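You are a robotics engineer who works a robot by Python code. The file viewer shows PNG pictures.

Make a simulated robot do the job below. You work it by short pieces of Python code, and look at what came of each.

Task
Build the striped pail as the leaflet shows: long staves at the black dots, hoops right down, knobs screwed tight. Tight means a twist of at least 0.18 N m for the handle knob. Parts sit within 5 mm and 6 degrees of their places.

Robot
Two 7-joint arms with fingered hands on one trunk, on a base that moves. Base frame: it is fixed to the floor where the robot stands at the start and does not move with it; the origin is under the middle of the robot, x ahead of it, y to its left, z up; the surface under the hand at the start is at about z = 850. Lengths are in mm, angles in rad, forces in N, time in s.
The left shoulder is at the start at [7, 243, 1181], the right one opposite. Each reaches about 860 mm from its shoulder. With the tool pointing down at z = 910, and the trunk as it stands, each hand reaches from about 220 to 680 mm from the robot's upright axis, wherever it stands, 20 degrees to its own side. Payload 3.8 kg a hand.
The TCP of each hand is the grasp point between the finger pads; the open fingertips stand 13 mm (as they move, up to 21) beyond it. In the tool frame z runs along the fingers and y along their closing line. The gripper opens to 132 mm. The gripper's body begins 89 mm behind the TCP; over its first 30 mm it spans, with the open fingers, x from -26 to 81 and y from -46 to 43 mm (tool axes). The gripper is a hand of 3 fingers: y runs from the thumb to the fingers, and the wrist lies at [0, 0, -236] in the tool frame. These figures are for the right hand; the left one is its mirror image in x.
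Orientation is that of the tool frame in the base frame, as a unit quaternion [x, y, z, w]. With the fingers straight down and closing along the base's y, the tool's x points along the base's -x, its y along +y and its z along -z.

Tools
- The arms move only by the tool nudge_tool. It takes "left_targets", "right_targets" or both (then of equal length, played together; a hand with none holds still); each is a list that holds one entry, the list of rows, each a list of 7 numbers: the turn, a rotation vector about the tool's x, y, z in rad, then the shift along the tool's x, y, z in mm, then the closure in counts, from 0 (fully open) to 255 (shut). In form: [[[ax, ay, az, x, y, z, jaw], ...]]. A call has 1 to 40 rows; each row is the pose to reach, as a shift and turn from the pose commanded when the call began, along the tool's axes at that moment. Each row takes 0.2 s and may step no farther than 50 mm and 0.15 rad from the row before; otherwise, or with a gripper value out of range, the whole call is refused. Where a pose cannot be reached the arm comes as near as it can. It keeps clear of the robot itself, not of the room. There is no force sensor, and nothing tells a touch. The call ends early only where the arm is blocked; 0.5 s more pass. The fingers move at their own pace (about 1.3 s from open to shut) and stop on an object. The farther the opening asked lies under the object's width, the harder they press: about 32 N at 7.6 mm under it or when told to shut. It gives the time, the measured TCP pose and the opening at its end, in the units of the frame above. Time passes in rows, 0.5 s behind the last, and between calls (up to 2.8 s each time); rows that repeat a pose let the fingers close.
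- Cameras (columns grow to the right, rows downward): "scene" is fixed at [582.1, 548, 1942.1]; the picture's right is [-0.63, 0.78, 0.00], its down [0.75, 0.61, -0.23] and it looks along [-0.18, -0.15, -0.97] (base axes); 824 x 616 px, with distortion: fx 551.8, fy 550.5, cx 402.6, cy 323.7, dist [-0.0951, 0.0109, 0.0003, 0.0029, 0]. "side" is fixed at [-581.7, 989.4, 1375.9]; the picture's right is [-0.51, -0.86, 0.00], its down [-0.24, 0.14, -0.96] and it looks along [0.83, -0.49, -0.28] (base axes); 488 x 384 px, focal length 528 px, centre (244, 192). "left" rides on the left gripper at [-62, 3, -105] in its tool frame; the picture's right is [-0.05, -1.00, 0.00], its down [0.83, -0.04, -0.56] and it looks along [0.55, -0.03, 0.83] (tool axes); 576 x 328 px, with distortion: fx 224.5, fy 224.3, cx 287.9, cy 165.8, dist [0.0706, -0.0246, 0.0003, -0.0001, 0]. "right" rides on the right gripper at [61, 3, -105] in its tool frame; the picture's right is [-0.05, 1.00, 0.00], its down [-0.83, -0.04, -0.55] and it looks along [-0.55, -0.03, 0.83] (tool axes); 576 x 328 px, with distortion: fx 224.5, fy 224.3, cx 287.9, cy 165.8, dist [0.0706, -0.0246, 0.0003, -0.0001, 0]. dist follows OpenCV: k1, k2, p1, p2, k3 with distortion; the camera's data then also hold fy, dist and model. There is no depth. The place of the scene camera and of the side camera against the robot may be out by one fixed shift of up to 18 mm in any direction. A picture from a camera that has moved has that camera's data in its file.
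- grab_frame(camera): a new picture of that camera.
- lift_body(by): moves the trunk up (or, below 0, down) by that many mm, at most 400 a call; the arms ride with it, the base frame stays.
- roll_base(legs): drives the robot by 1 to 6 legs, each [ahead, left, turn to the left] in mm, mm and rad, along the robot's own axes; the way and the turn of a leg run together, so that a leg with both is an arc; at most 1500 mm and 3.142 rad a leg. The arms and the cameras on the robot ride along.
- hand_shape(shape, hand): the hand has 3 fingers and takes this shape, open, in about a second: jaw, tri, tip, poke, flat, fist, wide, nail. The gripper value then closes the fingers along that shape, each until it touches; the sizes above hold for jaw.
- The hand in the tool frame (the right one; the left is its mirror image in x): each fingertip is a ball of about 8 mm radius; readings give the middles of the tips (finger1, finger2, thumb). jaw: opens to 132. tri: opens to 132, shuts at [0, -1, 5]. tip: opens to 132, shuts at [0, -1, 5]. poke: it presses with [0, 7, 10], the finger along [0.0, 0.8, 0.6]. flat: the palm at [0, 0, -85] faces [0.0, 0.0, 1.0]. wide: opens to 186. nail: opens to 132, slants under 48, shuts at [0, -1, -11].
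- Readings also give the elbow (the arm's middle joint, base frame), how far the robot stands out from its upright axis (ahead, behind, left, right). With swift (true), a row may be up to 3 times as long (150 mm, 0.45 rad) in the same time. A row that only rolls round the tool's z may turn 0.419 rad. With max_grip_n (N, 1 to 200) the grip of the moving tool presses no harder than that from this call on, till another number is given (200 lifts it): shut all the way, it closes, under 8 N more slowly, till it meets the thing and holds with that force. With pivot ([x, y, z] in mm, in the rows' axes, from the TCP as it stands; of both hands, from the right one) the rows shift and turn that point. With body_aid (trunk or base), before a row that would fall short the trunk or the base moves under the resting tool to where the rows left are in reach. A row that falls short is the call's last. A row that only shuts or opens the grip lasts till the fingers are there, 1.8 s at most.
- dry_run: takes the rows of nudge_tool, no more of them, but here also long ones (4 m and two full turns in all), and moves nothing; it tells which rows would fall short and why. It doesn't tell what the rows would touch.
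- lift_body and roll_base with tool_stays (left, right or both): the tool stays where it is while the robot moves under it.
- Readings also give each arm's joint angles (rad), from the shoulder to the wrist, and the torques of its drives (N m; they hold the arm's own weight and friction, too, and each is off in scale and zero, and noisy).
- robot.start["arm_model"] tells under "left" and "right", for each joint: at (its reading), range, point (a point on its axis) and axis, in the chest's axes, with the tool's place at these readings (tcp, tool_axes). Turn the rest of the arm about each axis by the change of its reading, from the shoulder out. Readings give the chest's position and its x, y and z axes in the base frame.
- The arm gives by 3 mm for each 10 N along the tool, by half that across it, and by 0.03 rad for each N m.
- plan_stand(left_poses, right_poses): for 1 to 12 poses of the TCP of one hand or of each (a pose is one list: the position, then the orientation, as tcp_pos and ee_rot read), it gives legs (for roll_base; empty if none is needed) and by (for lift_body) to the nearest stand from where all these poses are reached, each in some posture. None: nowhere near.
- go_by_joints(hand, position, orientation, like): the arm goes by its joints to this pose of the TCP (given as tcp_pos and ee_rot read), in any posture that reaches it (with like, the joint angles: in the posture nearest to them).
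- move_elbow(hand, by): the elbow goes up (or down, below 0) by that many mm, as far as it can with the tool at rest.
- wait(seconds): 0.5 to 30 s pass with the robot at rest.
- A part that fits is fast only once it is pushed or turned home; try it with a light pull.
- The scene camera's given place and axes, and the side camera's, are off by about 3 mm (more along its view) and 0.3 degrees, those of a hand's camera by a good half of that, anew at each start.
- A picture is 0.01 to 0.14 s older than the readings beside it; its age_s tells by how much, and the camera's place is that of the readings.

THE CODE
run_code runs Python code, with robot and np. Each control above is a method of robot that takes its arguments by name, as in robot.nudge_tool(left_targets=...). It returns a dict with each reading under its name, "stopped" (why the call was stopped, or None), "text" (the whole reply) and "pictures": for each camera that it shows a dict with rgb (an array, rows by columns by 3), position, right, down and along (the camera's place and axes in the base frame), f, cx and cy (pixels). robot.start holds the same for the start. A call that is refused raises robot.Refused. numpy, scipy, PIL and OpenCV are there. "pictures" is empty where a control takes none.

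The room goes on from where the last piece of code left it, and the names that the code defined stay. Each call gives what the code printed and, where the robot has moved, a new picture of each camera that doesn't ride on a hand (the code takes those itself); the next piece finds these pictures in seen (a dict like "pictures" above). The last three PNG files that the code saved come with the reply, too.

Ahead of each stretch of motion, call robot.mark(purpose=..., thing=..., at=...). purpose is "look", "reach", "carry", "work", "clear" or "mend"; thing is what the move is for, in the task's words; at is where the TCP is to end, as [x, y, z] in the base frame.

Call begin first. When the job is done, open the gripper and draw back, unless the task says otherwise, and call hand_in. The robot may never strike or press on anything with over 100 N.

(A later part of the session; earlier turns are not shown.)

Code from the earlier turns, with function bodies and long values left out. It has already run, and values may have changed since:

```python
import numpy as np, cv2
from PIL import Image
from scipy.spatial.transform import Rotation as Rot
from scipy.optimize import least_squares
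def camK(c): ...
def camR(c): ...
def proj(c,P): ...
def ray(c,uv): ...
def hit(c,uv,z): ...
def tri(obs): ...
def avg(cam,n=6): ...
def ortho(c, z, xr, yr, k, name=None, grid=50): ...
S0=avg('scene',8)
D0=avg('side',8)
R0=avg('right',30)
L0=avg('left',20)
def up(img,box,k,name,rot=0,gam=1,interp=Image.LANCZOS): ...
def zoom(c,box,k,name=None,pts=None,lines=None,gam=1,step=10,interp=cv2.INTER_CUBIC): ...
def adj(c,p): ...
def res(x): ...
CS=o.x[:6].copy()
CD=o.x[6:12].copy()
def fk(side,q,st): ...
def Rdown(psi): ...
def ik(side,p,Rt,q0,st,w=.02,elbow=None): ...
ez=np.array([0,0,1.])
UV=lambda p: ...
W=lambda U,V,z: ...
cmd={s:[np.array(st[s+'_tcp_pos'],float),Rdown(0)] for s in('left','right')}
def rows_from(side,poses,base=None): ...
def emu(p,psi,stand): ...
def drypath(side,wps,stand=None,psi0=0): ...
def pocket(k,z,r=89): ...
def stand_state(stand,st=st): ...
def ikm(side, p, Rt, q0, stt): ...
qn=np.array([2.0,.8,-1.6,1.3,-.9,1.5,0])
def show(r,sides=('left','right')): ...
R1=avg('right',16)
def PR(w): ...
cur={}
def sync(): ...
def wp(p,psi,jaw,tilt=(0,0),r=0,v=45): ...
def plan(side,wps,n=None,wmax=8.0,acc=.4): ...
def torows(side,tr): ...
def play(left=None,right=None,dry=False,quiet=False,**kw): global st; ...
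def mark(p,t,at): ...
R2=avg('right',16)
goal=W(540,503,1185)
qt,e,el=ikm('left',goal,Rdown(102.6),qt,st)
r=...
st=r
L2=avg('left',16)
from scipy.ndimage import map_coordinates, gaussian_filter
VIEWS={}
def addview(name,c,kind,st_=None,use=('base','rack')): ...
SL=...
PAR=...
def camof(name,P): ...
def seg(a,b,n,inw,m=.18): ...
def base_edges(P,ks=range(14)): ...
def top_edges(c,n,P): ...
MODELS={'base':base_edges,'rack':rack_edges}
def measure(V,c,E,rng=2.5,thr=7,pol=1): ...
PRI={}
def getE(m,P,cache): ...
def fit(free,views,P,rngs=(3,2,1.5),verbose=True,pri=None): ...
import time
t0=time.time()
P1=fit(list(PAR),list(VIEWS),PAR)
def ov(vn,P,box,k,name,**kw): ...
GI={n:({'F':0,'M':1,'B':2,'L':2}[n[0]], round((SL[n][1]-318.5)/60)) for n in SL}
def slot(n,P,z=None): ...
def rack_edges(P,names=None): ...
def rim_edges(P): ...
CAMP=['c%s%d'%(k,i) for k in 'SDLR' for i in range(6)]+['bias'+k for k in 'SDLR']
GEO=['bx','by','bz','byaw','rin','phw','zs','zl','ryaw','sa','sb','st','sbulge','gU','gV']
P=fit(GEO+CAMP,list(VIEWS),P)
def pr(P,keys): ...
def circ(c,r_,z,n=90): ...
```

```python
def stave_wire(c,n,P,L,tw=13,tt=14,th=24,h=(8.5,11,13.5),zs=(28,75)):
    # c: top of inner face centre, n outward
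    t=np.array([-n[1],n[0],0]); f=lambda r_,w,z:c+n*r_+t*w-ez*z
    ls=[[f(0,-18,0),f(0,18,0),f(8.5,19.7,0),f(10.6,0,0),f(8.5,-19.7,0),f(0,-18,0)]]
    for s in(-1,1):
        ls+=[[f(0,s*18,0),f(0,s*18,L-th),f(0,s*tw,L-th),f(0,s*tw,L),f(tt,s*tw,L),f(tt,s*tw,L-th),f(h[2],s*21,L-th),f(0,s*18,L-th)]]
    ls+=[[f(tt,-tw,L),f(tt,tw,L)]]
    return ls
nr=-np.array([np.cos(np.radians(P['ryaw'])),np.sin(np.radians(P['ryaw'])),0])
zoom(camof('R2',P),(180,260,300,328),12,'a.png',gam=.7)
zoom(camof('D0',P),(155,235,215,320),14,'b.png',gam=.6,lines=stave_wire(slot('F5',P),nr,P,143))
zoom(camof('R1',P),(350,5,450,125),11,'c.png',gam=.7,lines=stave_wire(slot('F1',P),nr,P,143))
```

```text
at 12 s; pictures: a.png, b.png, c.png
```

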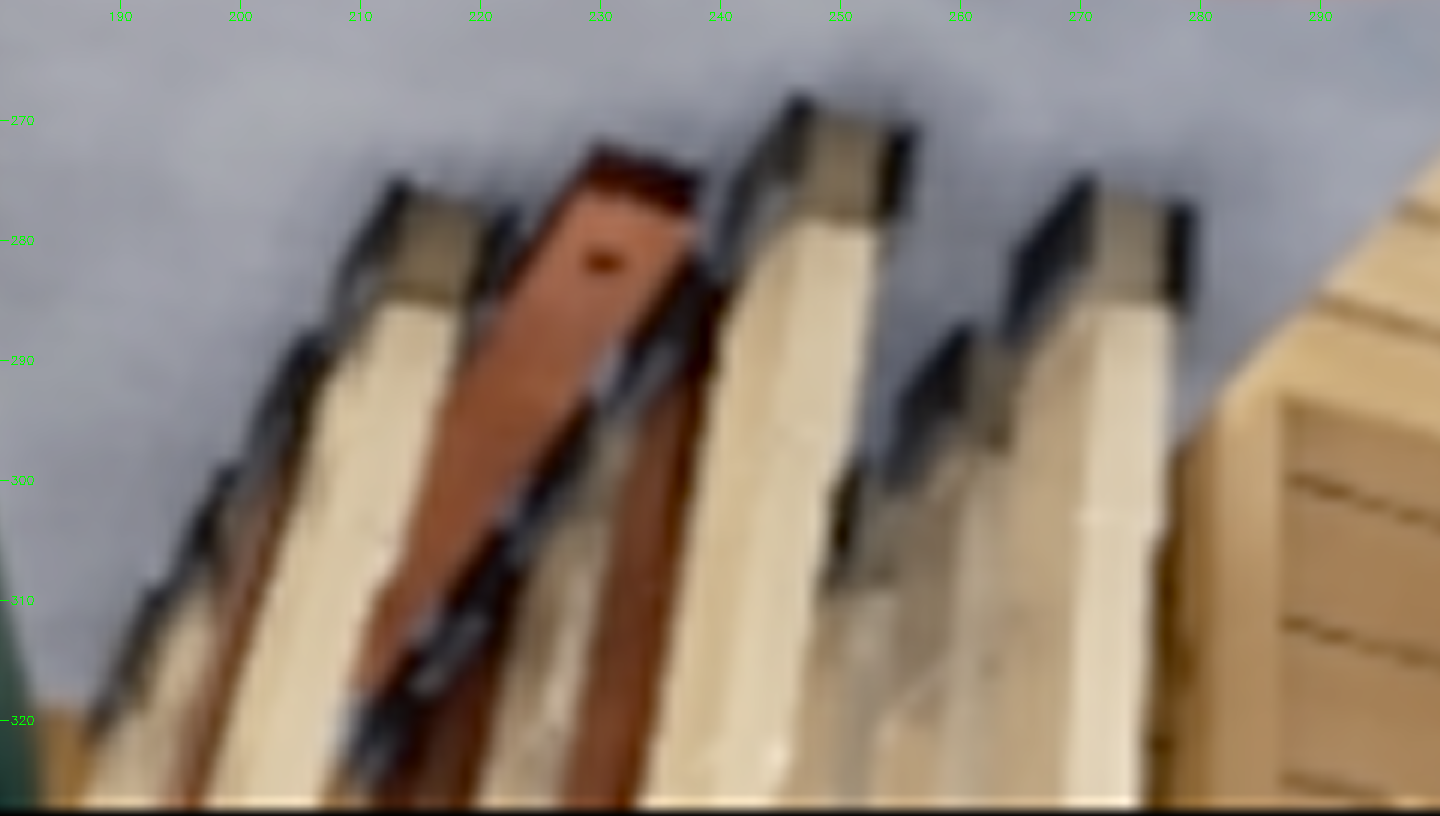

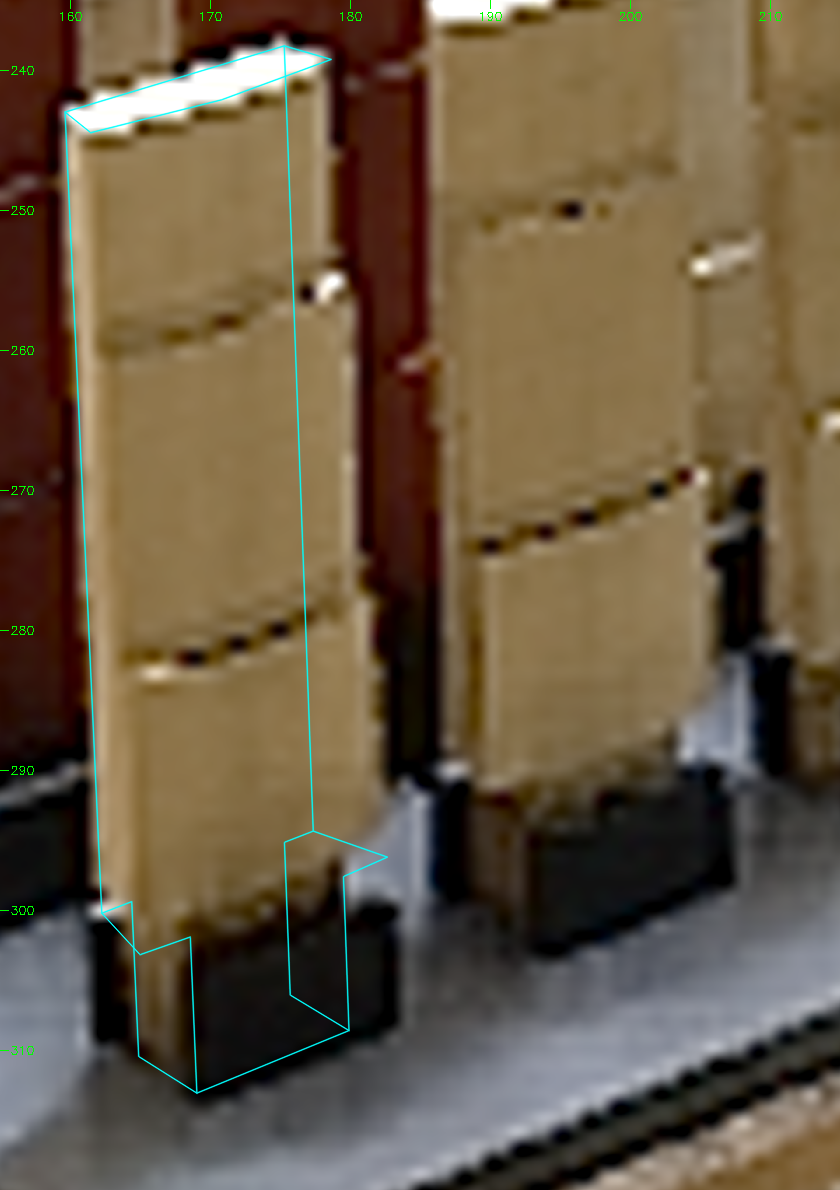

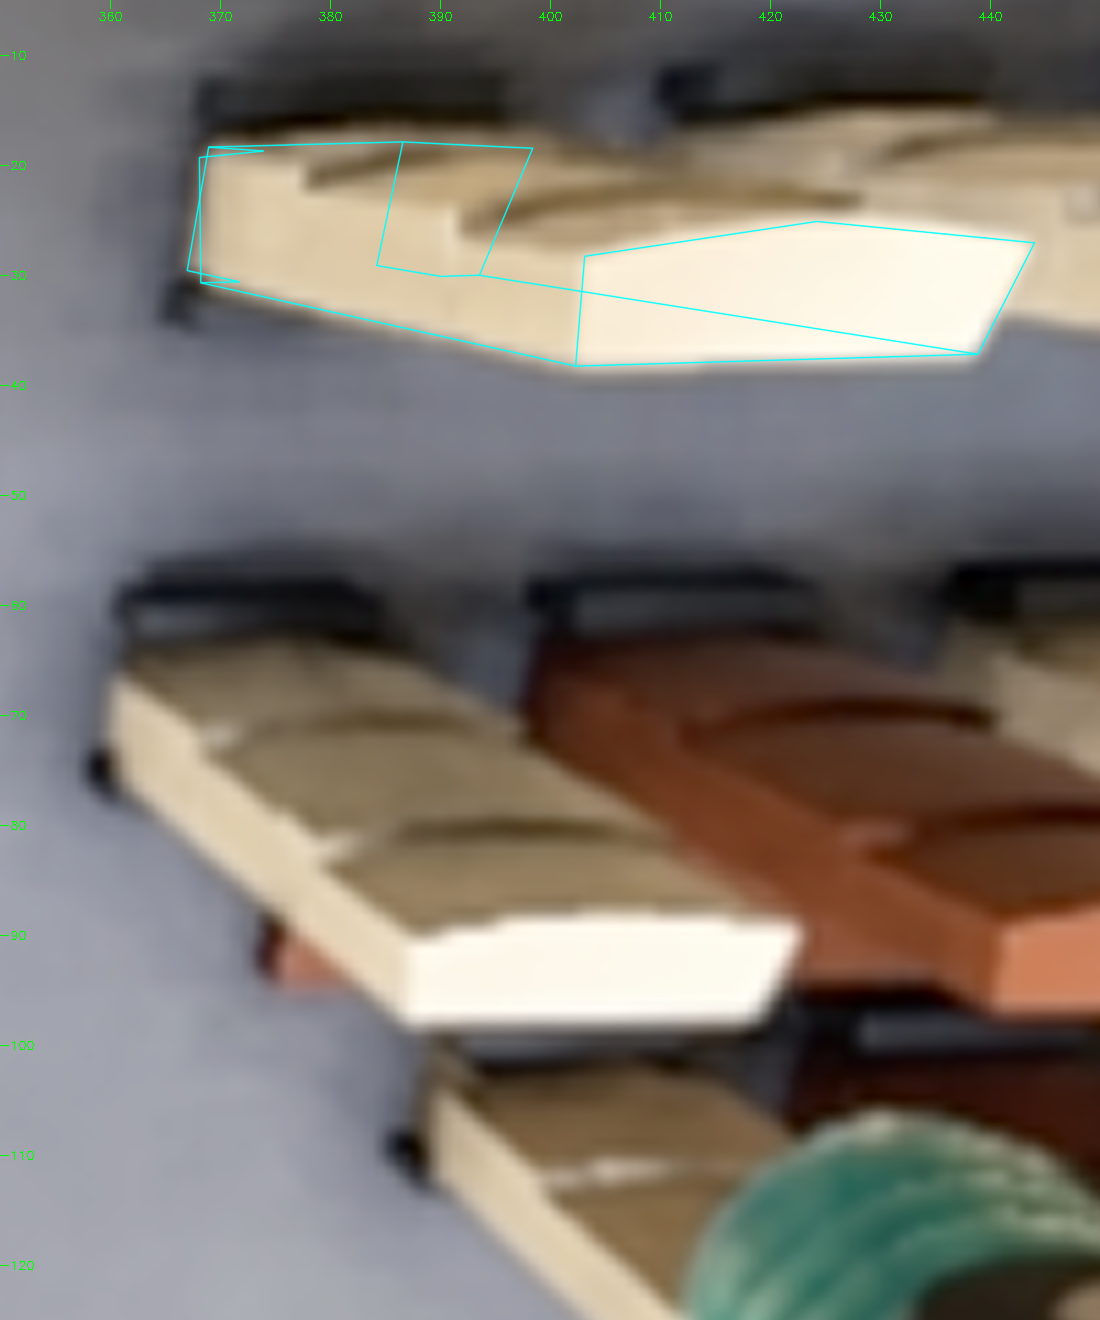

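```python
GD=15.; GR=5.4
def grasp_pose(n,P):
    a=np.radians(P['ryaw']); nr=-np.array([np.cos(a),np.sin(a),0])
    return slot(n,P)+nr*GR-ez*GD, P['ryaw']+90
g,psi=grasp_pose('LB',P)
mark('reach','long stave',g)
tr=plan('left',[wp(g+[0,0,70],psi,185,r=40),wp(g,psi,188,v=30)])
r=play(left=tr); print(r['left_fingertips'])
L3=avg('left',12); addview('L3',L3,'L',st)
D1=avg('side',3)
ov('L3',P,(0,0,576,328),2.6,'a.png',step=20)
zoom(adj(D1,[P['cD%d'%i] for i in range(6)]),(110,110,210,250),8,'b.png',gam=.7)
```

```text
9 rows
t 14.2 stopped None base [8.5, 109.7, 0.262] chest [-10.2, 106.3, 1184.5]
left UV [ 542.2  497.6 1036.8] err [ 0.2 -0.4 -0.1] rot [ 0.02 -0.16 -0.12] open 31.6 elbow [ 253.4  560.4 1320.9] q [1.958, 1.23, -1.923, 1.33, -1.103, 1.367, 0.307]
[[-12.1, 16.9, 3.3], [12.3, 17.0, 2.8], [-0.7, -21.9, 1.6]]
at 14 s; pictures: scene, side, a.png, b.png
```

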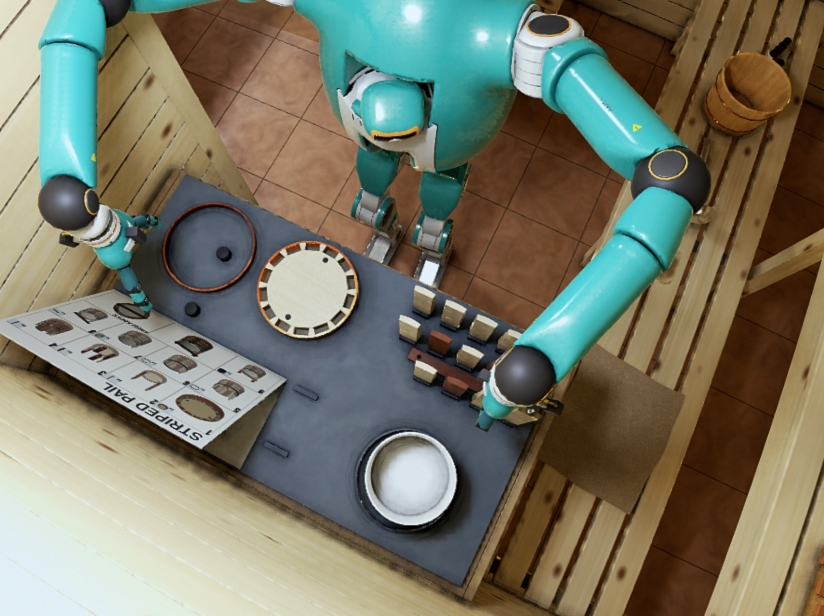

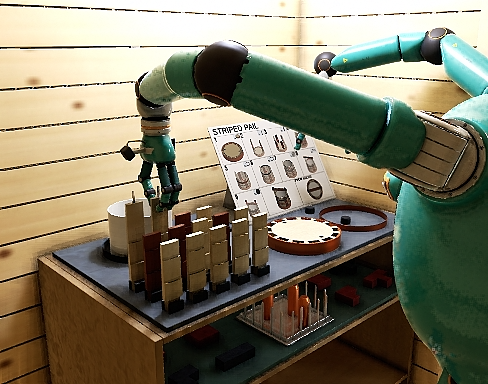

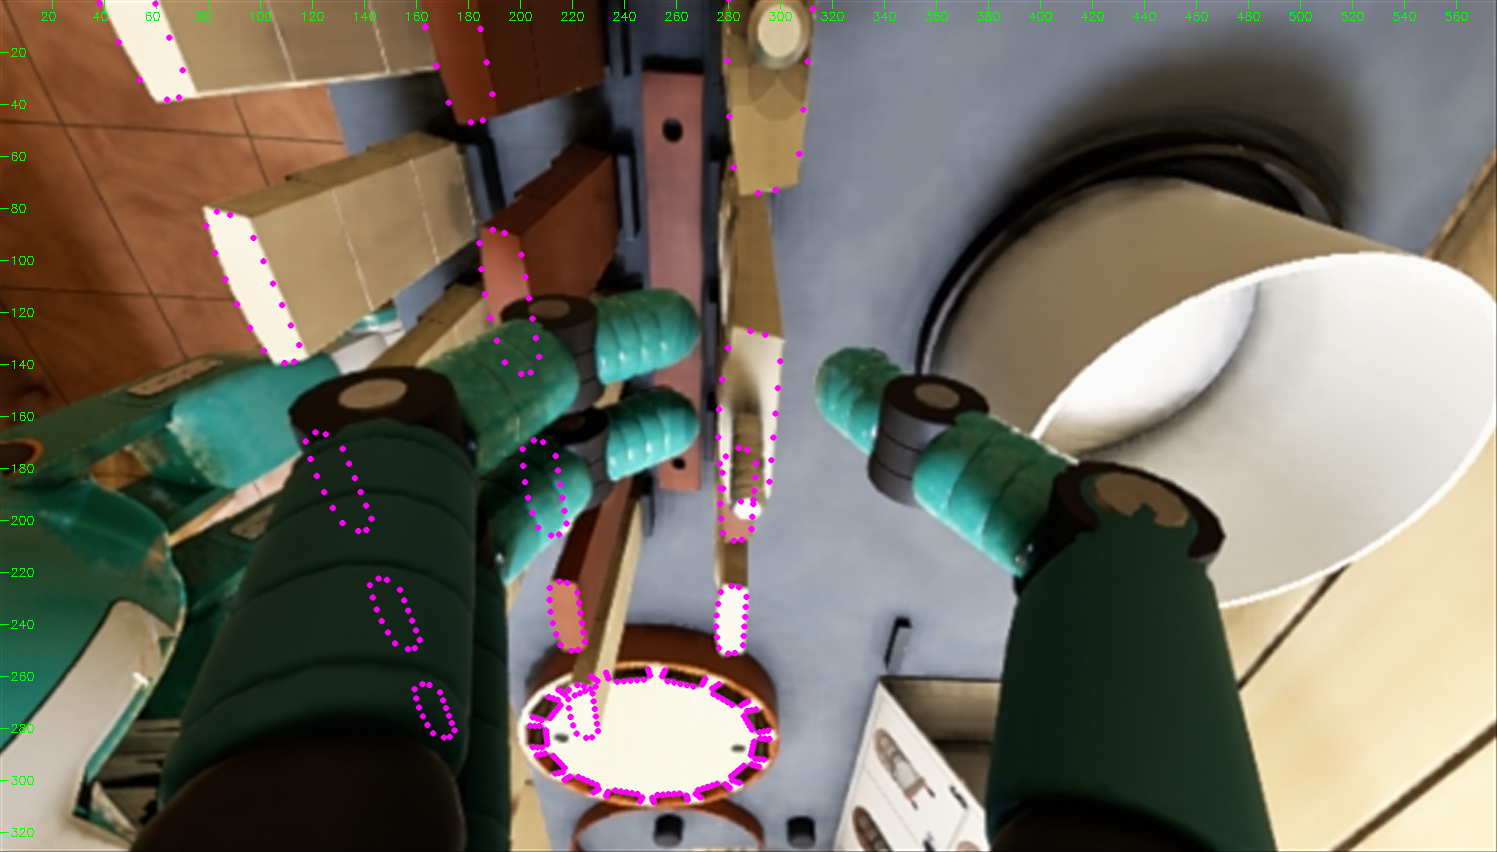

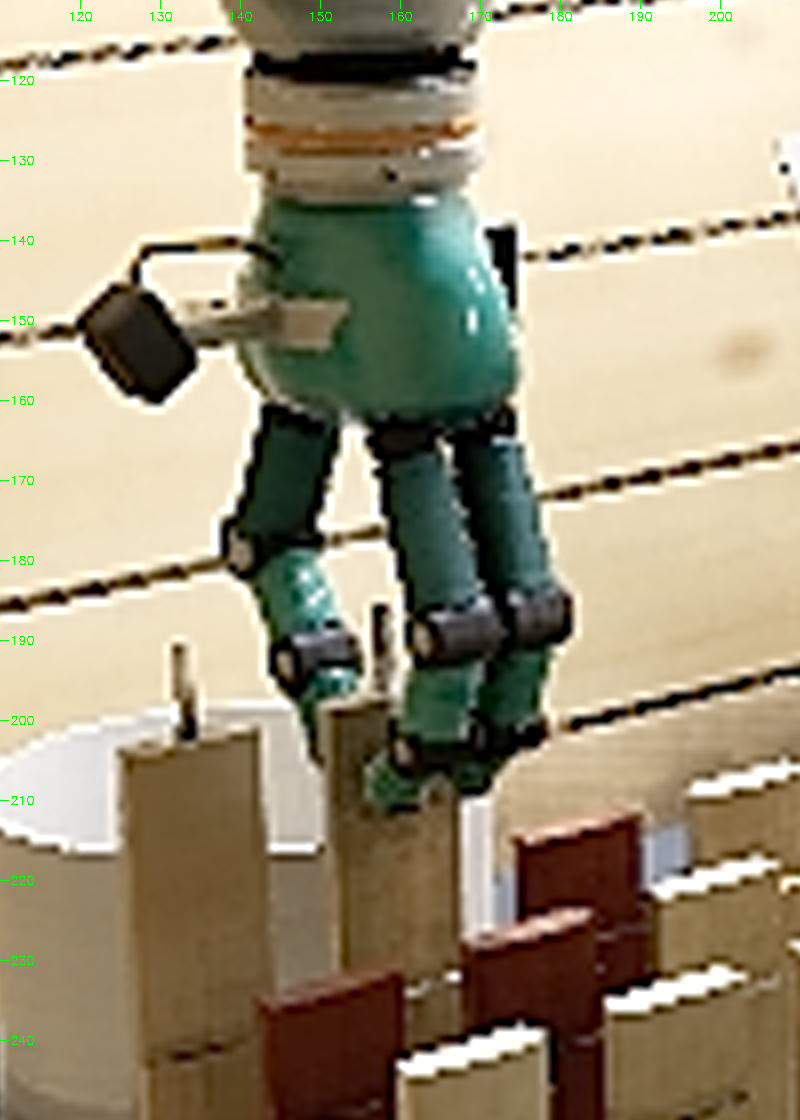

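```python
def jaw(side,j,n=1,**kw):
    w=cur[side].copy(); w[6]=j
    return play(**{side:np.tile(w,(n,1))},**kw)
r=jaw('left',255,max_grip_n=25); print(r['left_fingertips'])
L4=avg('left',12); addview('L4',L4,'L',st)
ov('L4',P,(180,40,420,260),5,'a.png',step=20)
```

```text
1 rows
t 15.9 stopped None base [8.5, 109.7, 0.262] chest [-10.3, 106.4, 1184.5]
left UV [ 542.1  497.8 1036.6] err [-0.  -0.2 -0.3] rot [ 0.02 -0.16 -0.12] open 9.6 elbow [ 253.4  560.4 1320.9] q [1.958, 1.23, -1.923, 1.33, -1.103, 1.368, 0.307]
[[-11.5, 9.1, 4.3], [12.1, 9.5, 4.0], [-0.5, -11.6, 2.8]]
at 16 s; pictures: scene, side, a.png
```

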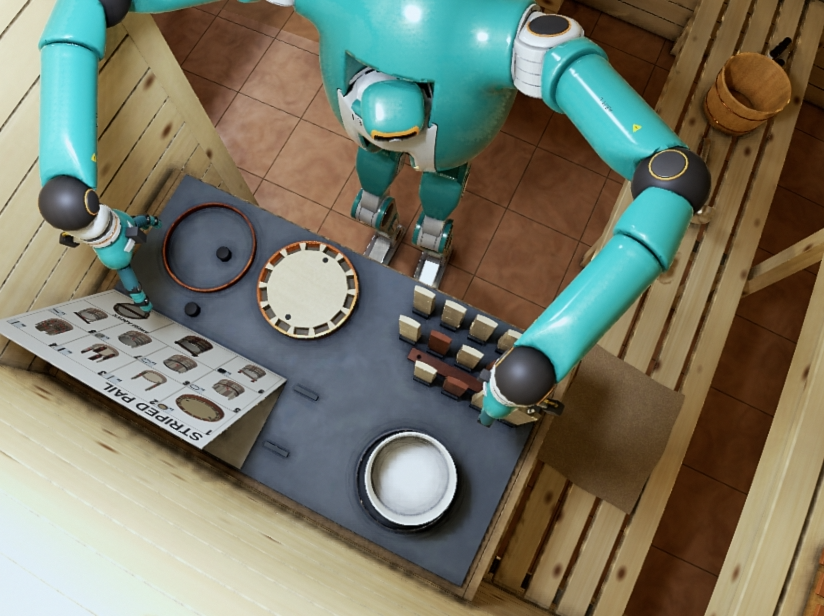

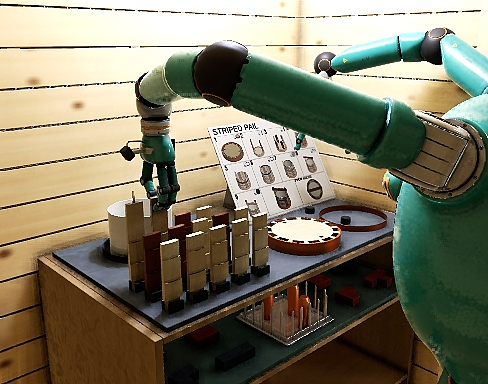

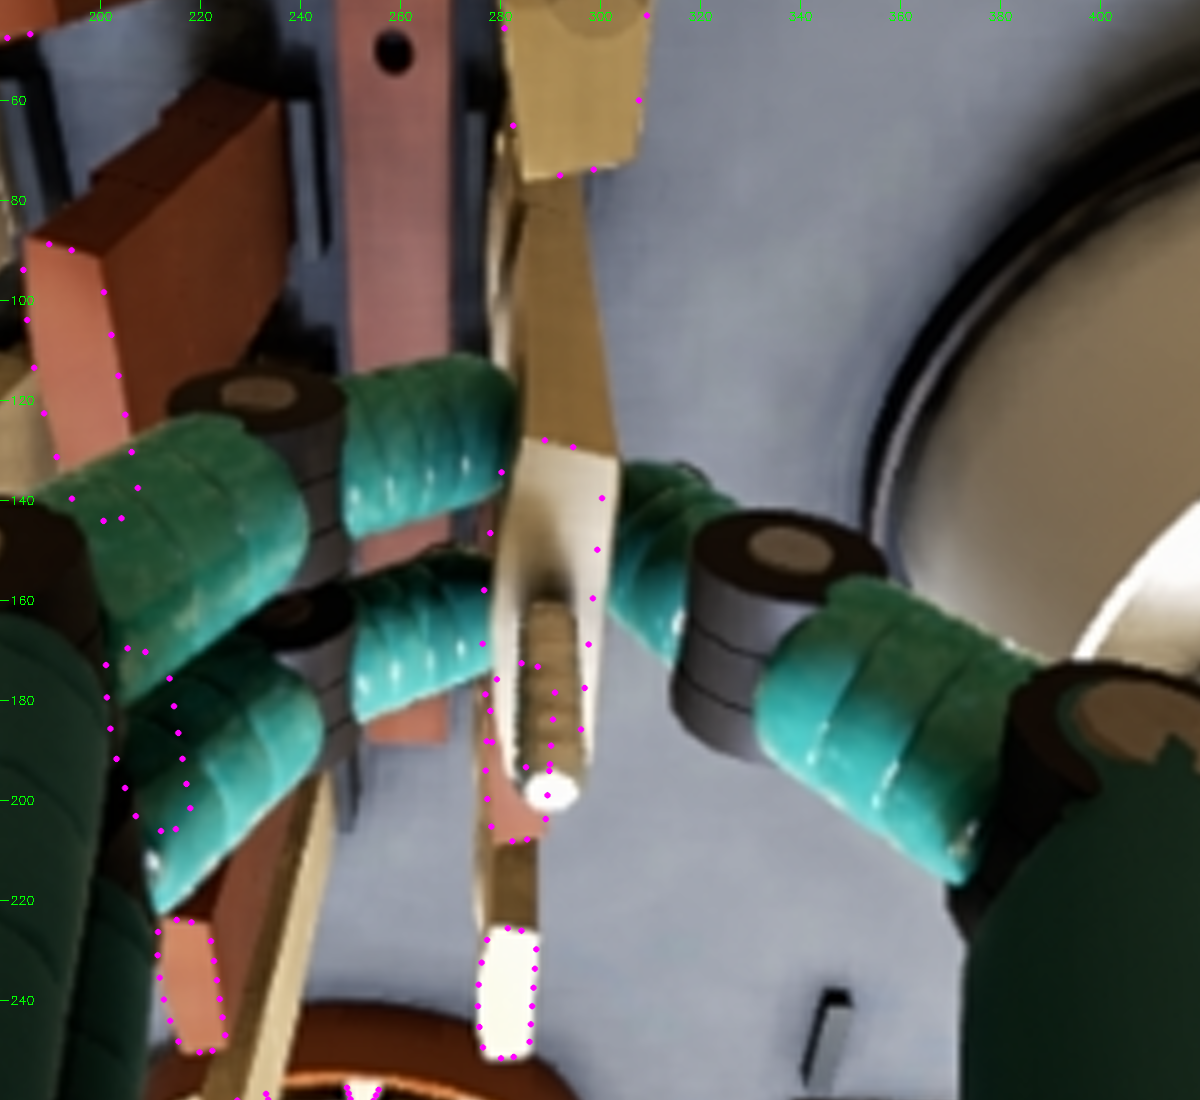

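```python
RIN=80.4
def pk(k,P):
    a=np.radians(P['byaw']+k*360/14); n=np.array([np.cos(a),np.sin(a),0]); return np.array([P['bx'],P['by'],P['bz']])+n*RIN,n,P['byaw']+k*360/14
c0,n0,th=pk(0,P); psi1=th-90; psi0=cur['left'][3]
hov=c0+n0*GR+ez*(193-GD+14)
g=cur['left'][:3].copy(); zc=g[2]+162
mid=W(560,290,zc)
ps=lambda f:psi0+(psi1-psi0)*f
tr=plan('left',[wp(g+[0,0,60],psi0,255,v=30,r=10),wp([g[0],g[1],zc],ps(.18),255,r=25),wp(mid,ps(.6),255,r=60),wp(hov+[0,0,35],ps(1),255,r=30),wp(hov,psi1,255,v=25)])
print(len(tr)); print(play(left=tr,dry=True))
print(np.array([np.r_[UV(w[:3]),w[3]] for w in tr]).round())
```

```text
29
left hand would fall short: row 27, 28, 29 (row 27: joint 3, 7 at its end (1 is at the shoulder); short by 3.0 mm and 0.524 rad; another posture of the arm reaches the last pose; with body_aid the robot looks for a place from which the rows are in reach)
left fingertips at the last pose, as now bent (base frame): [[550.0, 202.0, 1081.0], [546.0, 226.0, 1081.0], [527.0, 211.0, 1082.0]]
[[ 542.  498. 1043.  102.]
 [ 542.  498. 1060.  102.]
 [ 542.  498. 1087.  102.]
 [ 542.  498. 1116.   96.]
 [ 542.  498. 1140.   89.]
 [ 542.  498. 1164.   81.]
 [ 542.  496. 1186.   73.]
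 [ 543.  485. 1197.   65.]
 [ 545.  466. 1199.   57.]
 [ 547.  445. 1199.   50.]
 [ 548.  424. 1199.   42.]
 [ 550.  403. 1199.   34.]
 [ 552.  382. 1199.   26.]
 [ 554.  362. 1199.   19.]
 [ 556.  341. 1199.   11.]
 [ 557.  320. 1198.    3.]
 [ 559.  299. 1195.   -5.]
 [ 561.  278. 1191.  -13.]
 [ 562.  257. 1185.  -20.]
 [ 563.  236. 1178.  -28.]
 [ 565.  214. 1169.  -36.]
 [ 566.  193. 1161.  -44.]
 [ 567.  172. 1153.  -51.]
 [ 569.  151. 1144.  -59.]
 [ 570.  130. 1136.  -67.]
 [ 571.  109. 1127.  -75.]
 [ 572.   92. 1106.  -81.]
 [ 572.   90. 1090.  -82.]
 [ 572.   90. 1086.  -82.]]
at 16 s; pictures: scene, side
```

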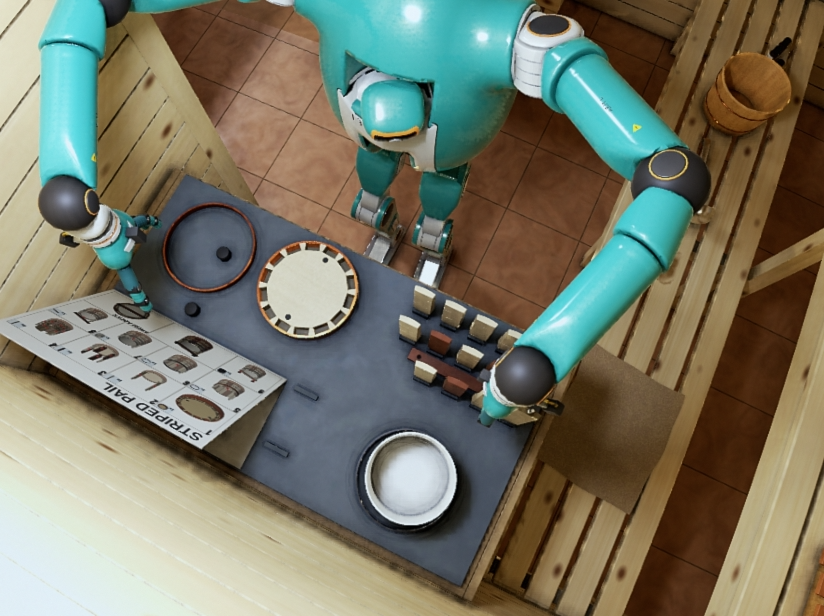

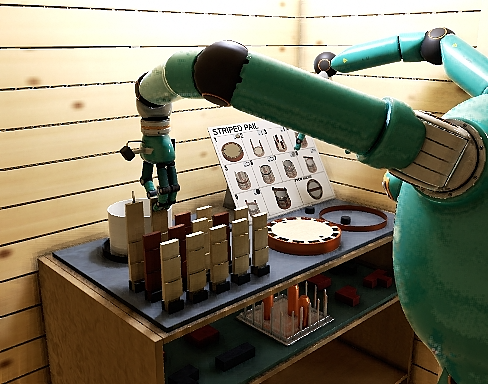

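```python
def dr(tr,side='left'): return play(**{side:tr},dry=True).split('\n')[0]
print(st['text'])
for fr in [(.18,.6,1),(.5,1,1),(0,.2,1),(0,0,1),(.3,.8,1)]:
    tr=plan('left',[wp(g+[0,0,60],psi0,255,v=30,r=10),wp([g[0],g[1],zc],ps(fr[0]),255,r=25),wp(mid,ps(fr[1]),255,r=60),wp(hov+[0,0,35],ps(fr[2]),255,r=30),wp(hov,psi1,255,v=25)])
    print(fr,len(tr),dr(tr))
for p1 in(-40,-60,-70):
    tr=plan('left',[wp(g+[0,0,60],psi0,255,v=30,r=10),wp([g[0],g[1],zc],70,255,r=25),wp(mid,0,255,r=60),wp(hov+[0,0,35],p1,255,r=30),wp(hov,p1,255,v=25)])
    print(p1,len(tr),dr(tr))
q=qn.copy();q[6]=-2.4;print(ikm('left',hov,Rdown(psi1),q,st))
```

```text
clock: 15.9
left_tcp_pos: [420.4, 604.1, 1036.6]
left_ee_rot: [0.779, -0.627, 0.001, -0.001]
left_opening: 9.6
left_shape: jaw
left_fingertips: [[-11.5, 9.1, 4.3], [12.1, 9.5, 4.0], [-0.5, -11.6, 2.8]]
left_joint angles: [1.958, 1.23, -1.923, 1.33, -1.103, 1.368, 0.307]
left_joint torques: [15.02, 2.06, 4.94, -3.1, -0.09, -0.09, -0.08]
left_elbow: [125.0, 602.2, 1320.9]
right_tcp_pos: [613.6, 13.3, 1064.8]
right_ee_rot: [0.917, -0.4, -0.001, -0.001]
right_opening: 131.8
right_shape: jaw
right_fingertips: [[11.4, 74.4, 5.7], [-12.9, 74.2, 5.6], [-0.1, -75.0, 4.1]]
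right_joint angles: [2.119, 0.942, -2.093, 1.21, -0.89, 1.333, -0.035]
right_joint torques: [18.18, 3.34, 5.59, -3.89, 0.02, -0.02, 0.15]
right_elbow: [379.0, -164.0, 1352.0]
left joints allow a turn about the tool's z of: [3.316, -2.793]
trunk travel left (down, up): [-482.0, 0.0]
robot x, y, heading: [8.5, 109.7, 0.262]
stands out: [638.0, 280.0, 521.0, 439.0]
chest position: [-10.3, 106.4, 1184.5]
chest axes: [[0.9576, 0.2614, -0.121], [-0.2633, 0.9647, 0.0], [0.1168, 0.0319, 0.9926]]
(0.18, 0.6, 1) 29 left hand would fall short: row 27, 28, 29 (row 27: joint 3, 7 at its end (1 is at the shoulder); short by 3.0 mm and 0.524 rad; another posture of the arm reaches the last pose; with body_aid the robot looks for a place from which the rows are in reach)
(0.5, 1, 1) 33 left hand would fall short: row 26, 27, 28, 29, 30, 31, 32, 33 (row 26: joint 3, 7 at its end (1 is at the shoulder); short by 3.0 mm and 0.401 rad; another posture of the arm reaches the last pose; with body_aid the robot looks for a place from which the rows are in reach)
(0, 0.2, 1) 31 left hand would fall short: row 29, 30, 31 (row 29: joint 3, 7 at its end (1 is at the shoulder); short by 2.0 mm and 0.541 rad; another posture of the arm reaches the last pose; with body_aid the robot looks for a place from which the rows are in reach)
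(0, 0, 1) 34 left hand would fall short: row 32, 33, 34 (row 32: joint 3, 7 at its end (1 is at the shoulder); short by 2.0 mm and 0.559 rad; another posture of the arm reaches the last pose; with body_aid the robot looks for a place from which the rows are in reach)
(0.3, 0.8, 1) 29 left hand would fall short: row 27, 28, 29 (row 27: joint 3, 7 at its end (1 is at the shoulder); short by 4.0 mm and 0.524 rad; another posture of the arm reaches the last pose; with body_aid the robot looks for a place from which the rows are in reach)
-40 24 every row is in reach
-60 26 every row is in reach
-70 27 every row is in reach
(array([ 2.09 ,  0.301, -1.72 ,  0.77 , -0.98 ,  1.54 , -2.439]), np.float64(0.0023001709013255297), array([ 273.683,  350.071, 1314.415]))
at 16 s; pictures: scene, side
```

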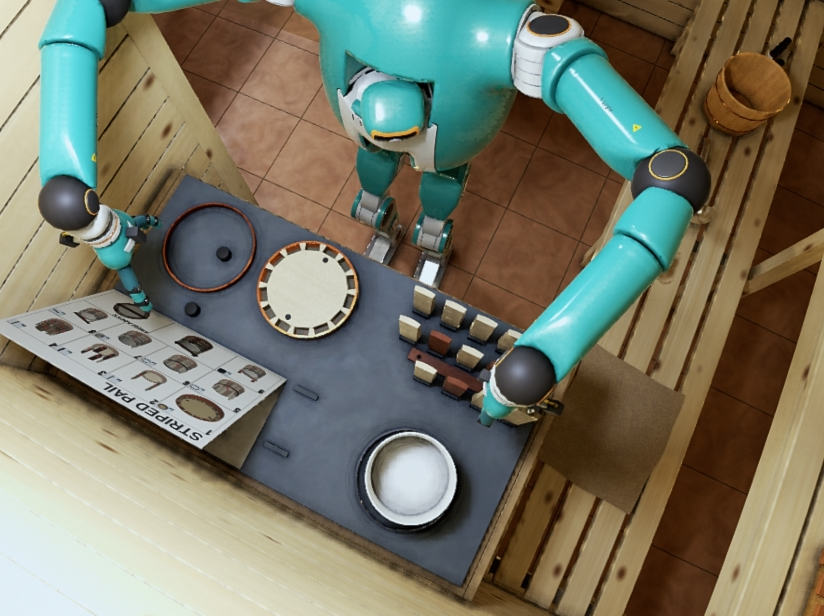

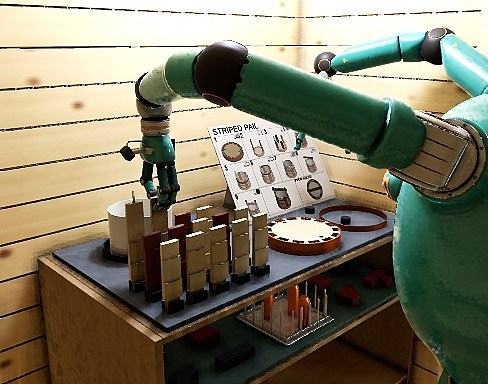

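```python
def ikq3(side,p,Rt,q0,stt,q3):
    def f(q):
        a,b,pts=fk(side,q,stt); return np.r_[(a-p),300*Rot.from_matrix(b@Rt.as_matrix().T).as_rotvec(),100*(q[2]-q3)]
    o=least_squares(f,q0); return o.x,fk(side,o.x,stt)[2][3]
q=np.array([2.09,.3,-1.72,.77,-.98,1.54,-2.44])
for q3 in(-.6,-1,-1.4,-1.8,-2.2,-2.56):
    a,e=ikq3('left',hov,Rdown(psi1),q,st,q3); print(a,UV(e))
def simq(side,tr,q=None):
    q=np.array(st[side+'_joint angles']) if q is None else q.copy(); out=[]
    for w in tr:
        for it in range(4):
            a,b,pts=fk(side,q,st); J=np.zeros((6,7))
            for i in range(7):
                dq=q.copy();dq[i]+=1e-5;a2,b2,_=fk(side,dq,st);J[:3,i]=(a2-a)/1e-5/1000;J[3:,i]=Rot.from_matrix(b2@b.T).as_rotvec()/1e-5
            q=q+np.linalg.pinv(J)@np.r_[(w[:3]-a)/1000,Rot.from_matrix(PR(w).as_matrix()@b.T).as_rotvec()]
        out.append(q.copy())
    return np.array(out)
tr=plan('left',[wp(g+[0,0,60],psi0,255,v=30,r=10),wp([g[0],g[1],zc],ps(.18),255,r=25),wp(mid,ps(.6),255,r=60),wp(hov+[0,0,35],ps(1),255,r=30),wp(hov,psi1,255,v=25)])
print(simq('left',tr)[::3])
for p1 in(-74,-78,-82,-90,-100):
  for dz in (0,60):
    tr=plan('left',[wp(g+[0,0,60],psi0,255,v=30,r=10),wp([g[0],g[1],zc],70,255,r=25),wp(mid,0,255,r=60),wp(hov+[0,0,35+dz],p1,255,r=30),wp(hov+[0,0,dz],p1,255,v=25)])
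    print(p1,dz,len(tr),dr(tr))
```

```text
[ 1.726  0.131 -0.6    0.76  -2.11   1.996 -2.426] [ 359.7  269.5 1212.9]
[ 1.833  0.242 -1.     0.766 -1.684  1.834 -2.367] [ 360.5  287.3 1247.7]
[ 1.971  0.3   -1.4    0.77  -1.291  1.664 -2.381] [ 353.6  290.4 1286. ]
[ 2.119  0.295 -1.8    0.77  -0.901  1.513 -2.459] [ 340.4  278.4 1320.7]
[ 2.254  0.229 -2.2    0.765 -0.489  1.404 -2.591] [ 323.4  253.5 1345.5]
[ 2.348  0.125 -2.56   0.76  -0.095  1.36  -2.742] [ 307.3  223.8 1355.3]
[[ 1.962  1.227 -1.922  1.317 -1.099  1.381  0.302]
 [ 2.063  1.22  -1.883  1.222 -1.073  1.548  0.16 ]
 [ 2.133  1.174 -1.816  1.066 -1.077  1.723 -0.293]
 [ 2.146  1.105 -1.754  1.085 -1.072  1.748 -0.588]
 [ 2.141  1.01  -1.69   1.109 -1.067  1.743 -0.862]
 [ 2.134  0.892 -1.627  1.086 -1.071  1.745 -1.158]
 [ 2.114  0.759 -1.571  1.045 -1.088  1.731 -1.467]
 [ 2.085  0.61  -1.526  0.979 -1.12   1.706 -1.793]
 [ 2.064  0.427 -1.492  0.835 -1.159  1.693 -2.165]
 [ 2.012  0.303 -1.49   0.76  -1.199  1.635 -2.399]]
-74 0 28 every row is in reach
-74 60 28 every row is in reach
-78 0 28 left hand would fall short: row 27, 28 (row 27: joint 3, 7 at its end (1 is at the shoulder); short by 2.0 mm and 0.593 rad; another posture of the arm reaches the last pose; with body_aid the robot looks for a place from which the rows are in reach)
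-78 60 28 left hand would fall short: row 27, 28 (row 27: joint 3, 7 at its end (1 is at the shoulder); short by 2.0 mm and 0.593 rad; another posture of the arm reaches the last pose; with body_aid the robot looks for a place from which the rows are in reach)
-82 0 29 left hand would fall short: row 27, 28, 29 (row 27: joint 3, 7 at its end (1 is at the shoulder); short by 3.0 mm and 0.524 rad; another posture of the arm reaches the last pose; with body_aid the robot looks for a place from which the rows are in reach)
-82 60 29 left hand would fall short: row 27, 28, 29 (row 27: joint 3, 7 at its end (1 is at the shoulder); short by 3.0 mm and 0.524 rad; another posture of the arm reaches the last pose; with body_aid the robot looks for a place from which the rows are in reach)
-90 0 30 left hand would fall short: row 27, 28, 29, 30 (row 27: joint 3, 7 at its end (1 is at the shoulder); short by 3.0 mm and 0.489 rad; another posture of the arm reaches the last pose; with body_aid the robot looks for a place from which the rows are in reach)
-90 60 30 left hand would fall short: row 27, 28, 29, 30 (row 27: joint 3, 7 at its end (1 is at the shoulder); short by 3.0 mm and 0.489 rad; another posture of the arm reaches the last pose; with body_aid the robot looks for a place from which the rows are in reach)
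-100 0 31 left hand would fall short: row 27, 28, 29, 30, 31 (row 27: joint 3, 7 at its end (1 is at the shoulder); short by 2.0 mm and 0.436 rad; another posture of the arm reaches the last pose; with body_aid the robot looks for a place from which the rows are in reach)
-100 60 31 left hand would fall short: row 27, 28, 29, 30, 31 (row 27: joint 3, 7 at its end (1 is at the shoulder); short by 2.0 mm and 0.436 rad; another posture of the arm reaches the last pose; with body_aid the robot looks for a place from which the rows are in reach)
at 16 s; pictures: scene, side
```

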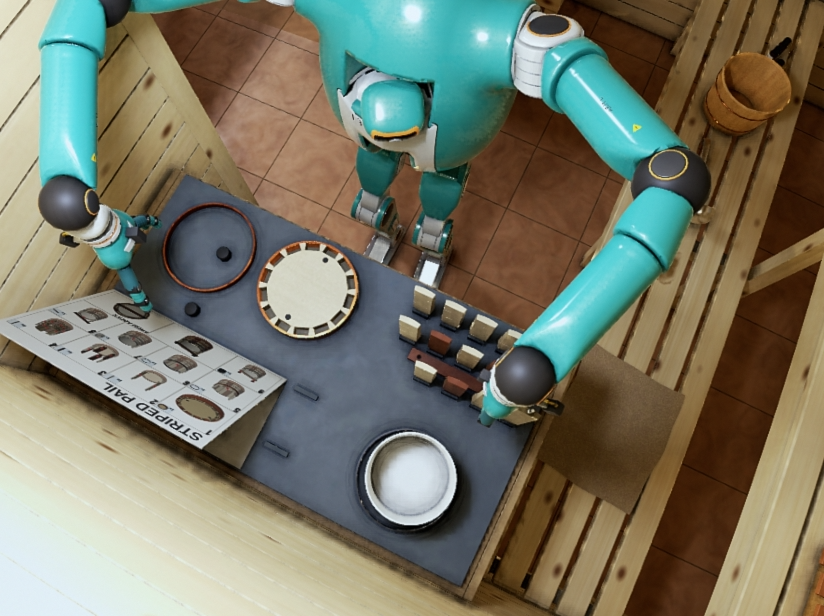

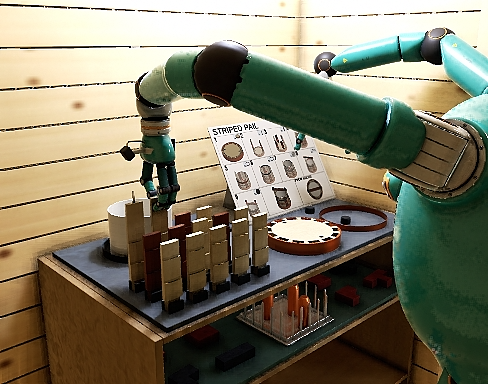

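```python
def rows_from(side,poses,base=None):
    p0,R0_=base or cmd[side]; out=[]; prev=np.zeros(3)
    for p,Rr,j in poses:
        rv=(R0_.inv()*Rr).as_rotvec(); a=np.linalg.norm(rv)
        if a>1e-6:
            alt=rv/a*(a-2*np.pi)
            if np.linalg.norm(alt-prev)<np.linalg.norm(rv-prev): rv=alt
        prev=rv; out.append(list(map(float,np.r_[rv,R0_.inv().apply(np.array(p)-p0),j])))
    return out
tr=plan('left',[wp(g+[0,0,60],psi0,255,v=30,r=10),wp([g[0],g[1],zc],ps(.18),255,r=25),wp(mid,ps(.6),255,r=60),wp(hov+[0,0,35],ps(1),255,r=30),wp(hov,psi1,255,v=25)])
t=dr(tr); print(t)
if t.startswith('every'):
    mark('carry','long stave',hov-[0,0,38])
    r=play(left=tr); print(r['left_fingertips'])
    L5=avg('left',12); R5=avg('right',12); S5=avg('scene',2); D5=avg('side',2)
    addview('L5',L5,'L',st,use=('base',)); addview('R5',R5,'R',st,use=('base',))
    ov('L5',P,(0,0,576,328),2.6,'a.png',step=20)
    ov('R5',P,(200,150,380,328),6,'b.png',step=20)
```

```text
every row is in reach
29 rows
t 22.0 stopped None base [8.5, 109.7, 0.262] chest [-10.2, 106.4, 1184.3]
left UV [ 572.5   89.9 1085.7] err [-0.   0.2  0.2] rot [ 0.    0.   -0.13] open 9.4 elbow [ 352.1  293.6 1289.3] q [1.995, 0.311, -1.459, 0.785, -1.232, 1.635, -2.381]
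[[-11.5, 9.1, 4.3], [12.1, 9.5, 4.0], [-0.5, -11.6, 2.8]]
at 22 s; pictures: scene, side, a.png, b.png
```

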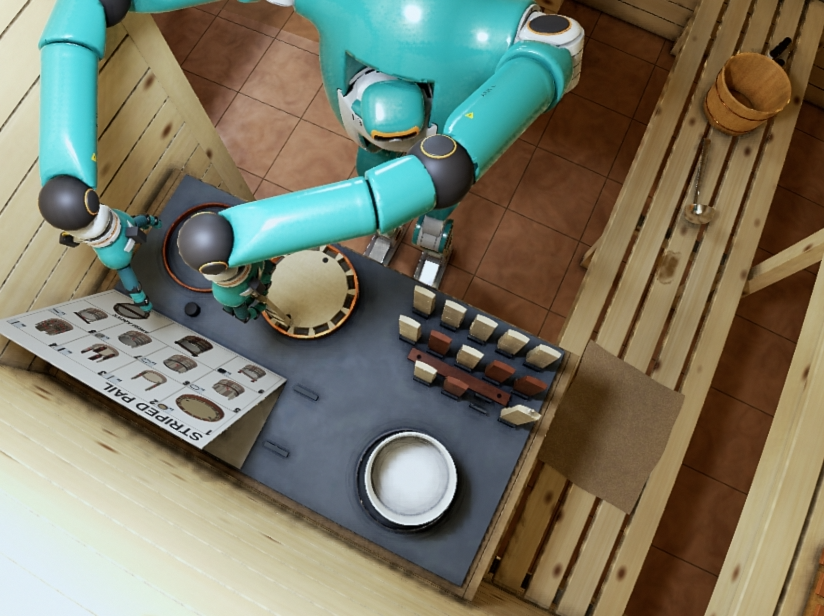

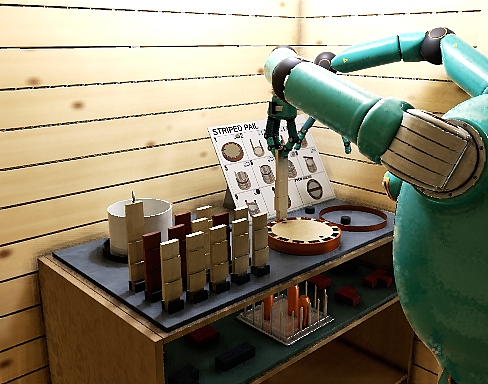

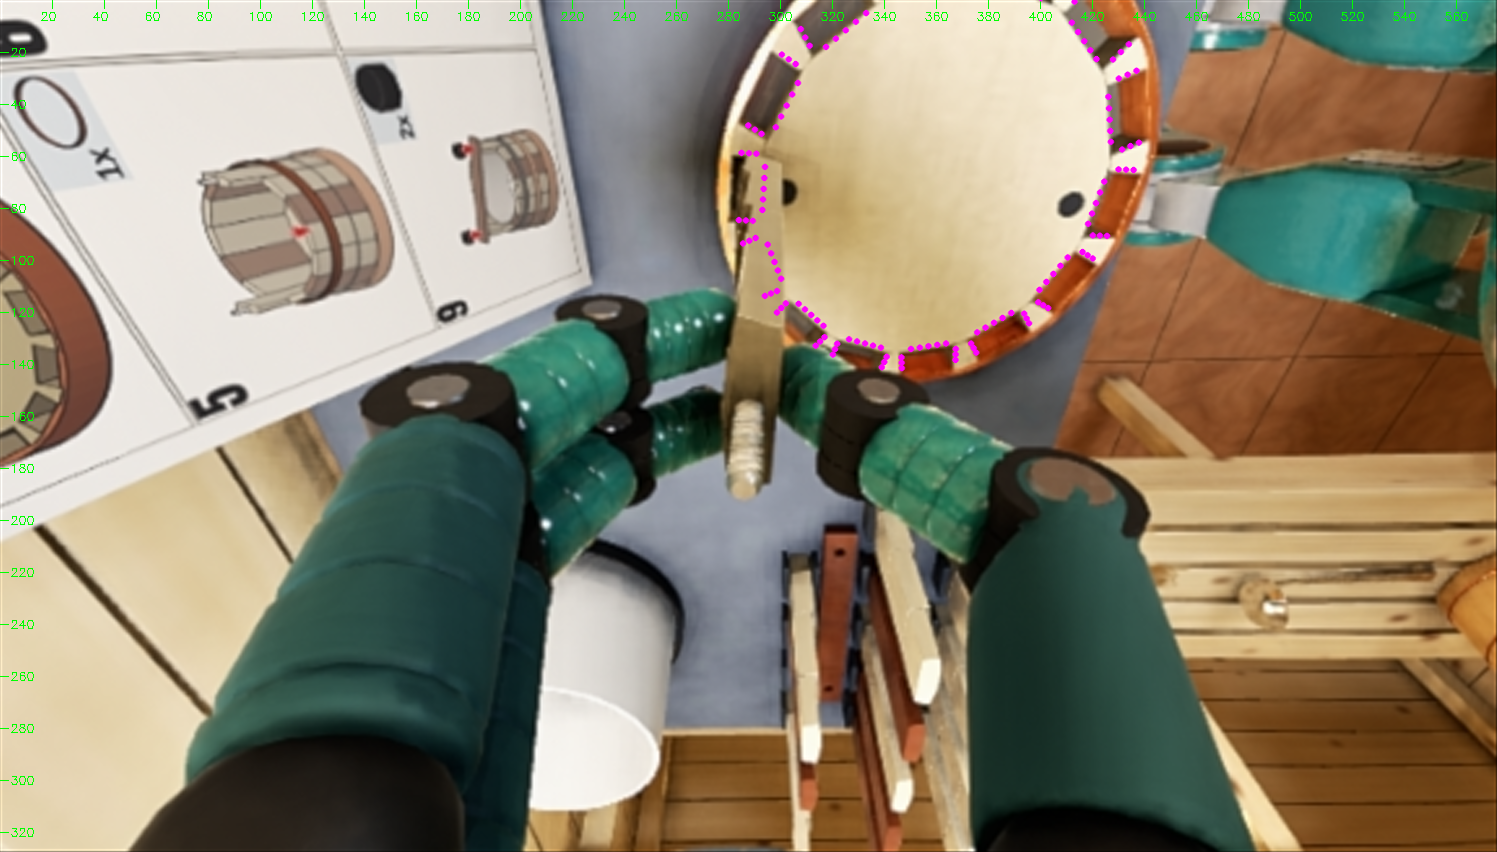

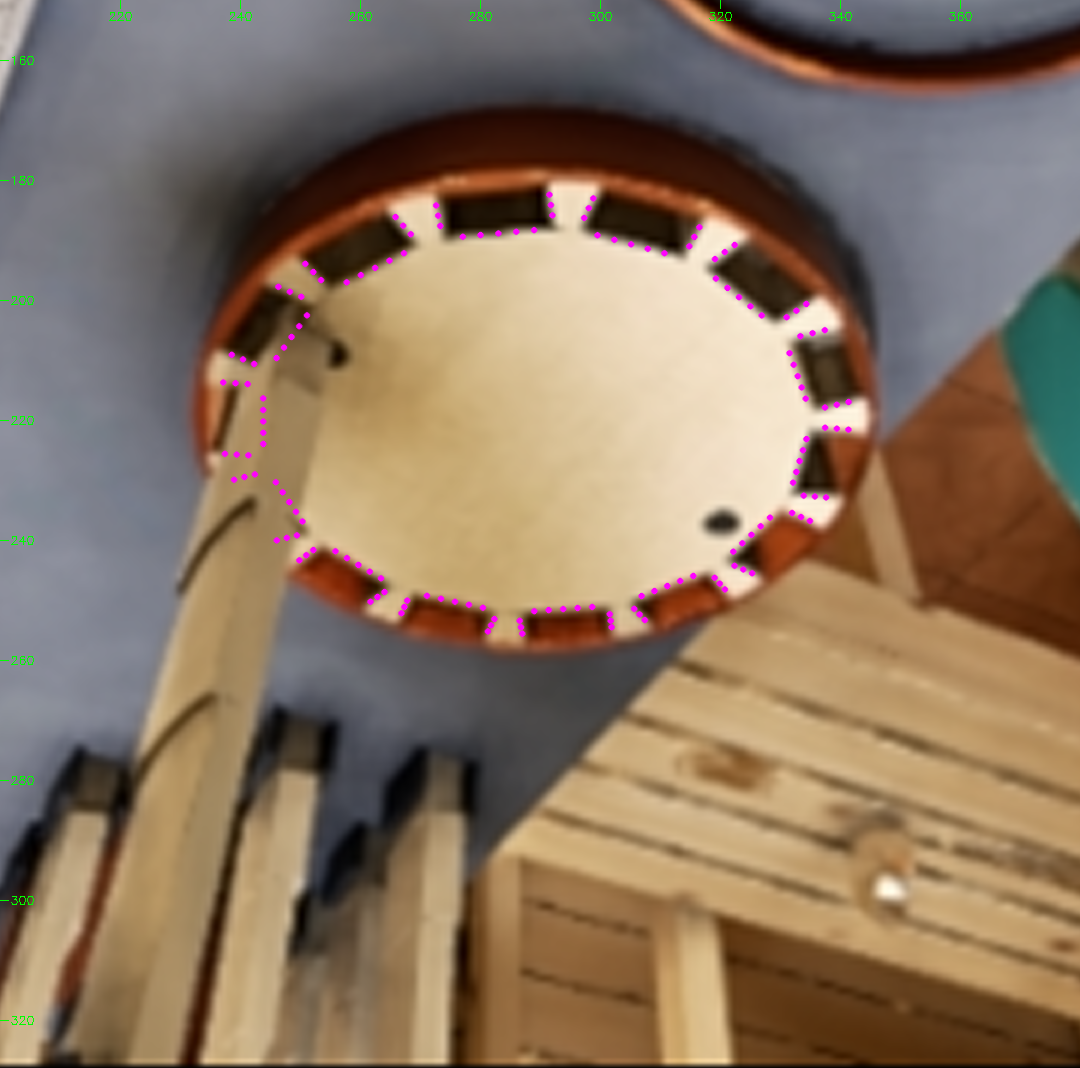

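```python
addview('S5',S5,'S',use=('base',)); addview('D5',D5,'D',use=())
def held_nom(side='left',w=None):
    w=cur[side] if w is None else w; Rr=PR(w); n=Rr.apply([0,1,0]); return w[:3]-n*GR+ez*GD,n
c_,n_=held_nom()
wf=stave_wire(c_,n_,P,193)
zoom(camof('L5',P),(265,45,325,205),8,'a.png',lines=wf)
zoom(camof('R5',P),(200,185,280,328),8,'b.png',lines=wf)
im1=zoom(camof('D5',P),(262,130,305,235),10,None,lines=wf,gam=1.3); im2=zoom(camof('S5',P),(235,270,305,375),10,None,lines=wf)
Image.fromarray(np.hstack([im1,im2])).save('c.png')
```

```text
at 22 s; pictures: a.png, b.png, c.png
```

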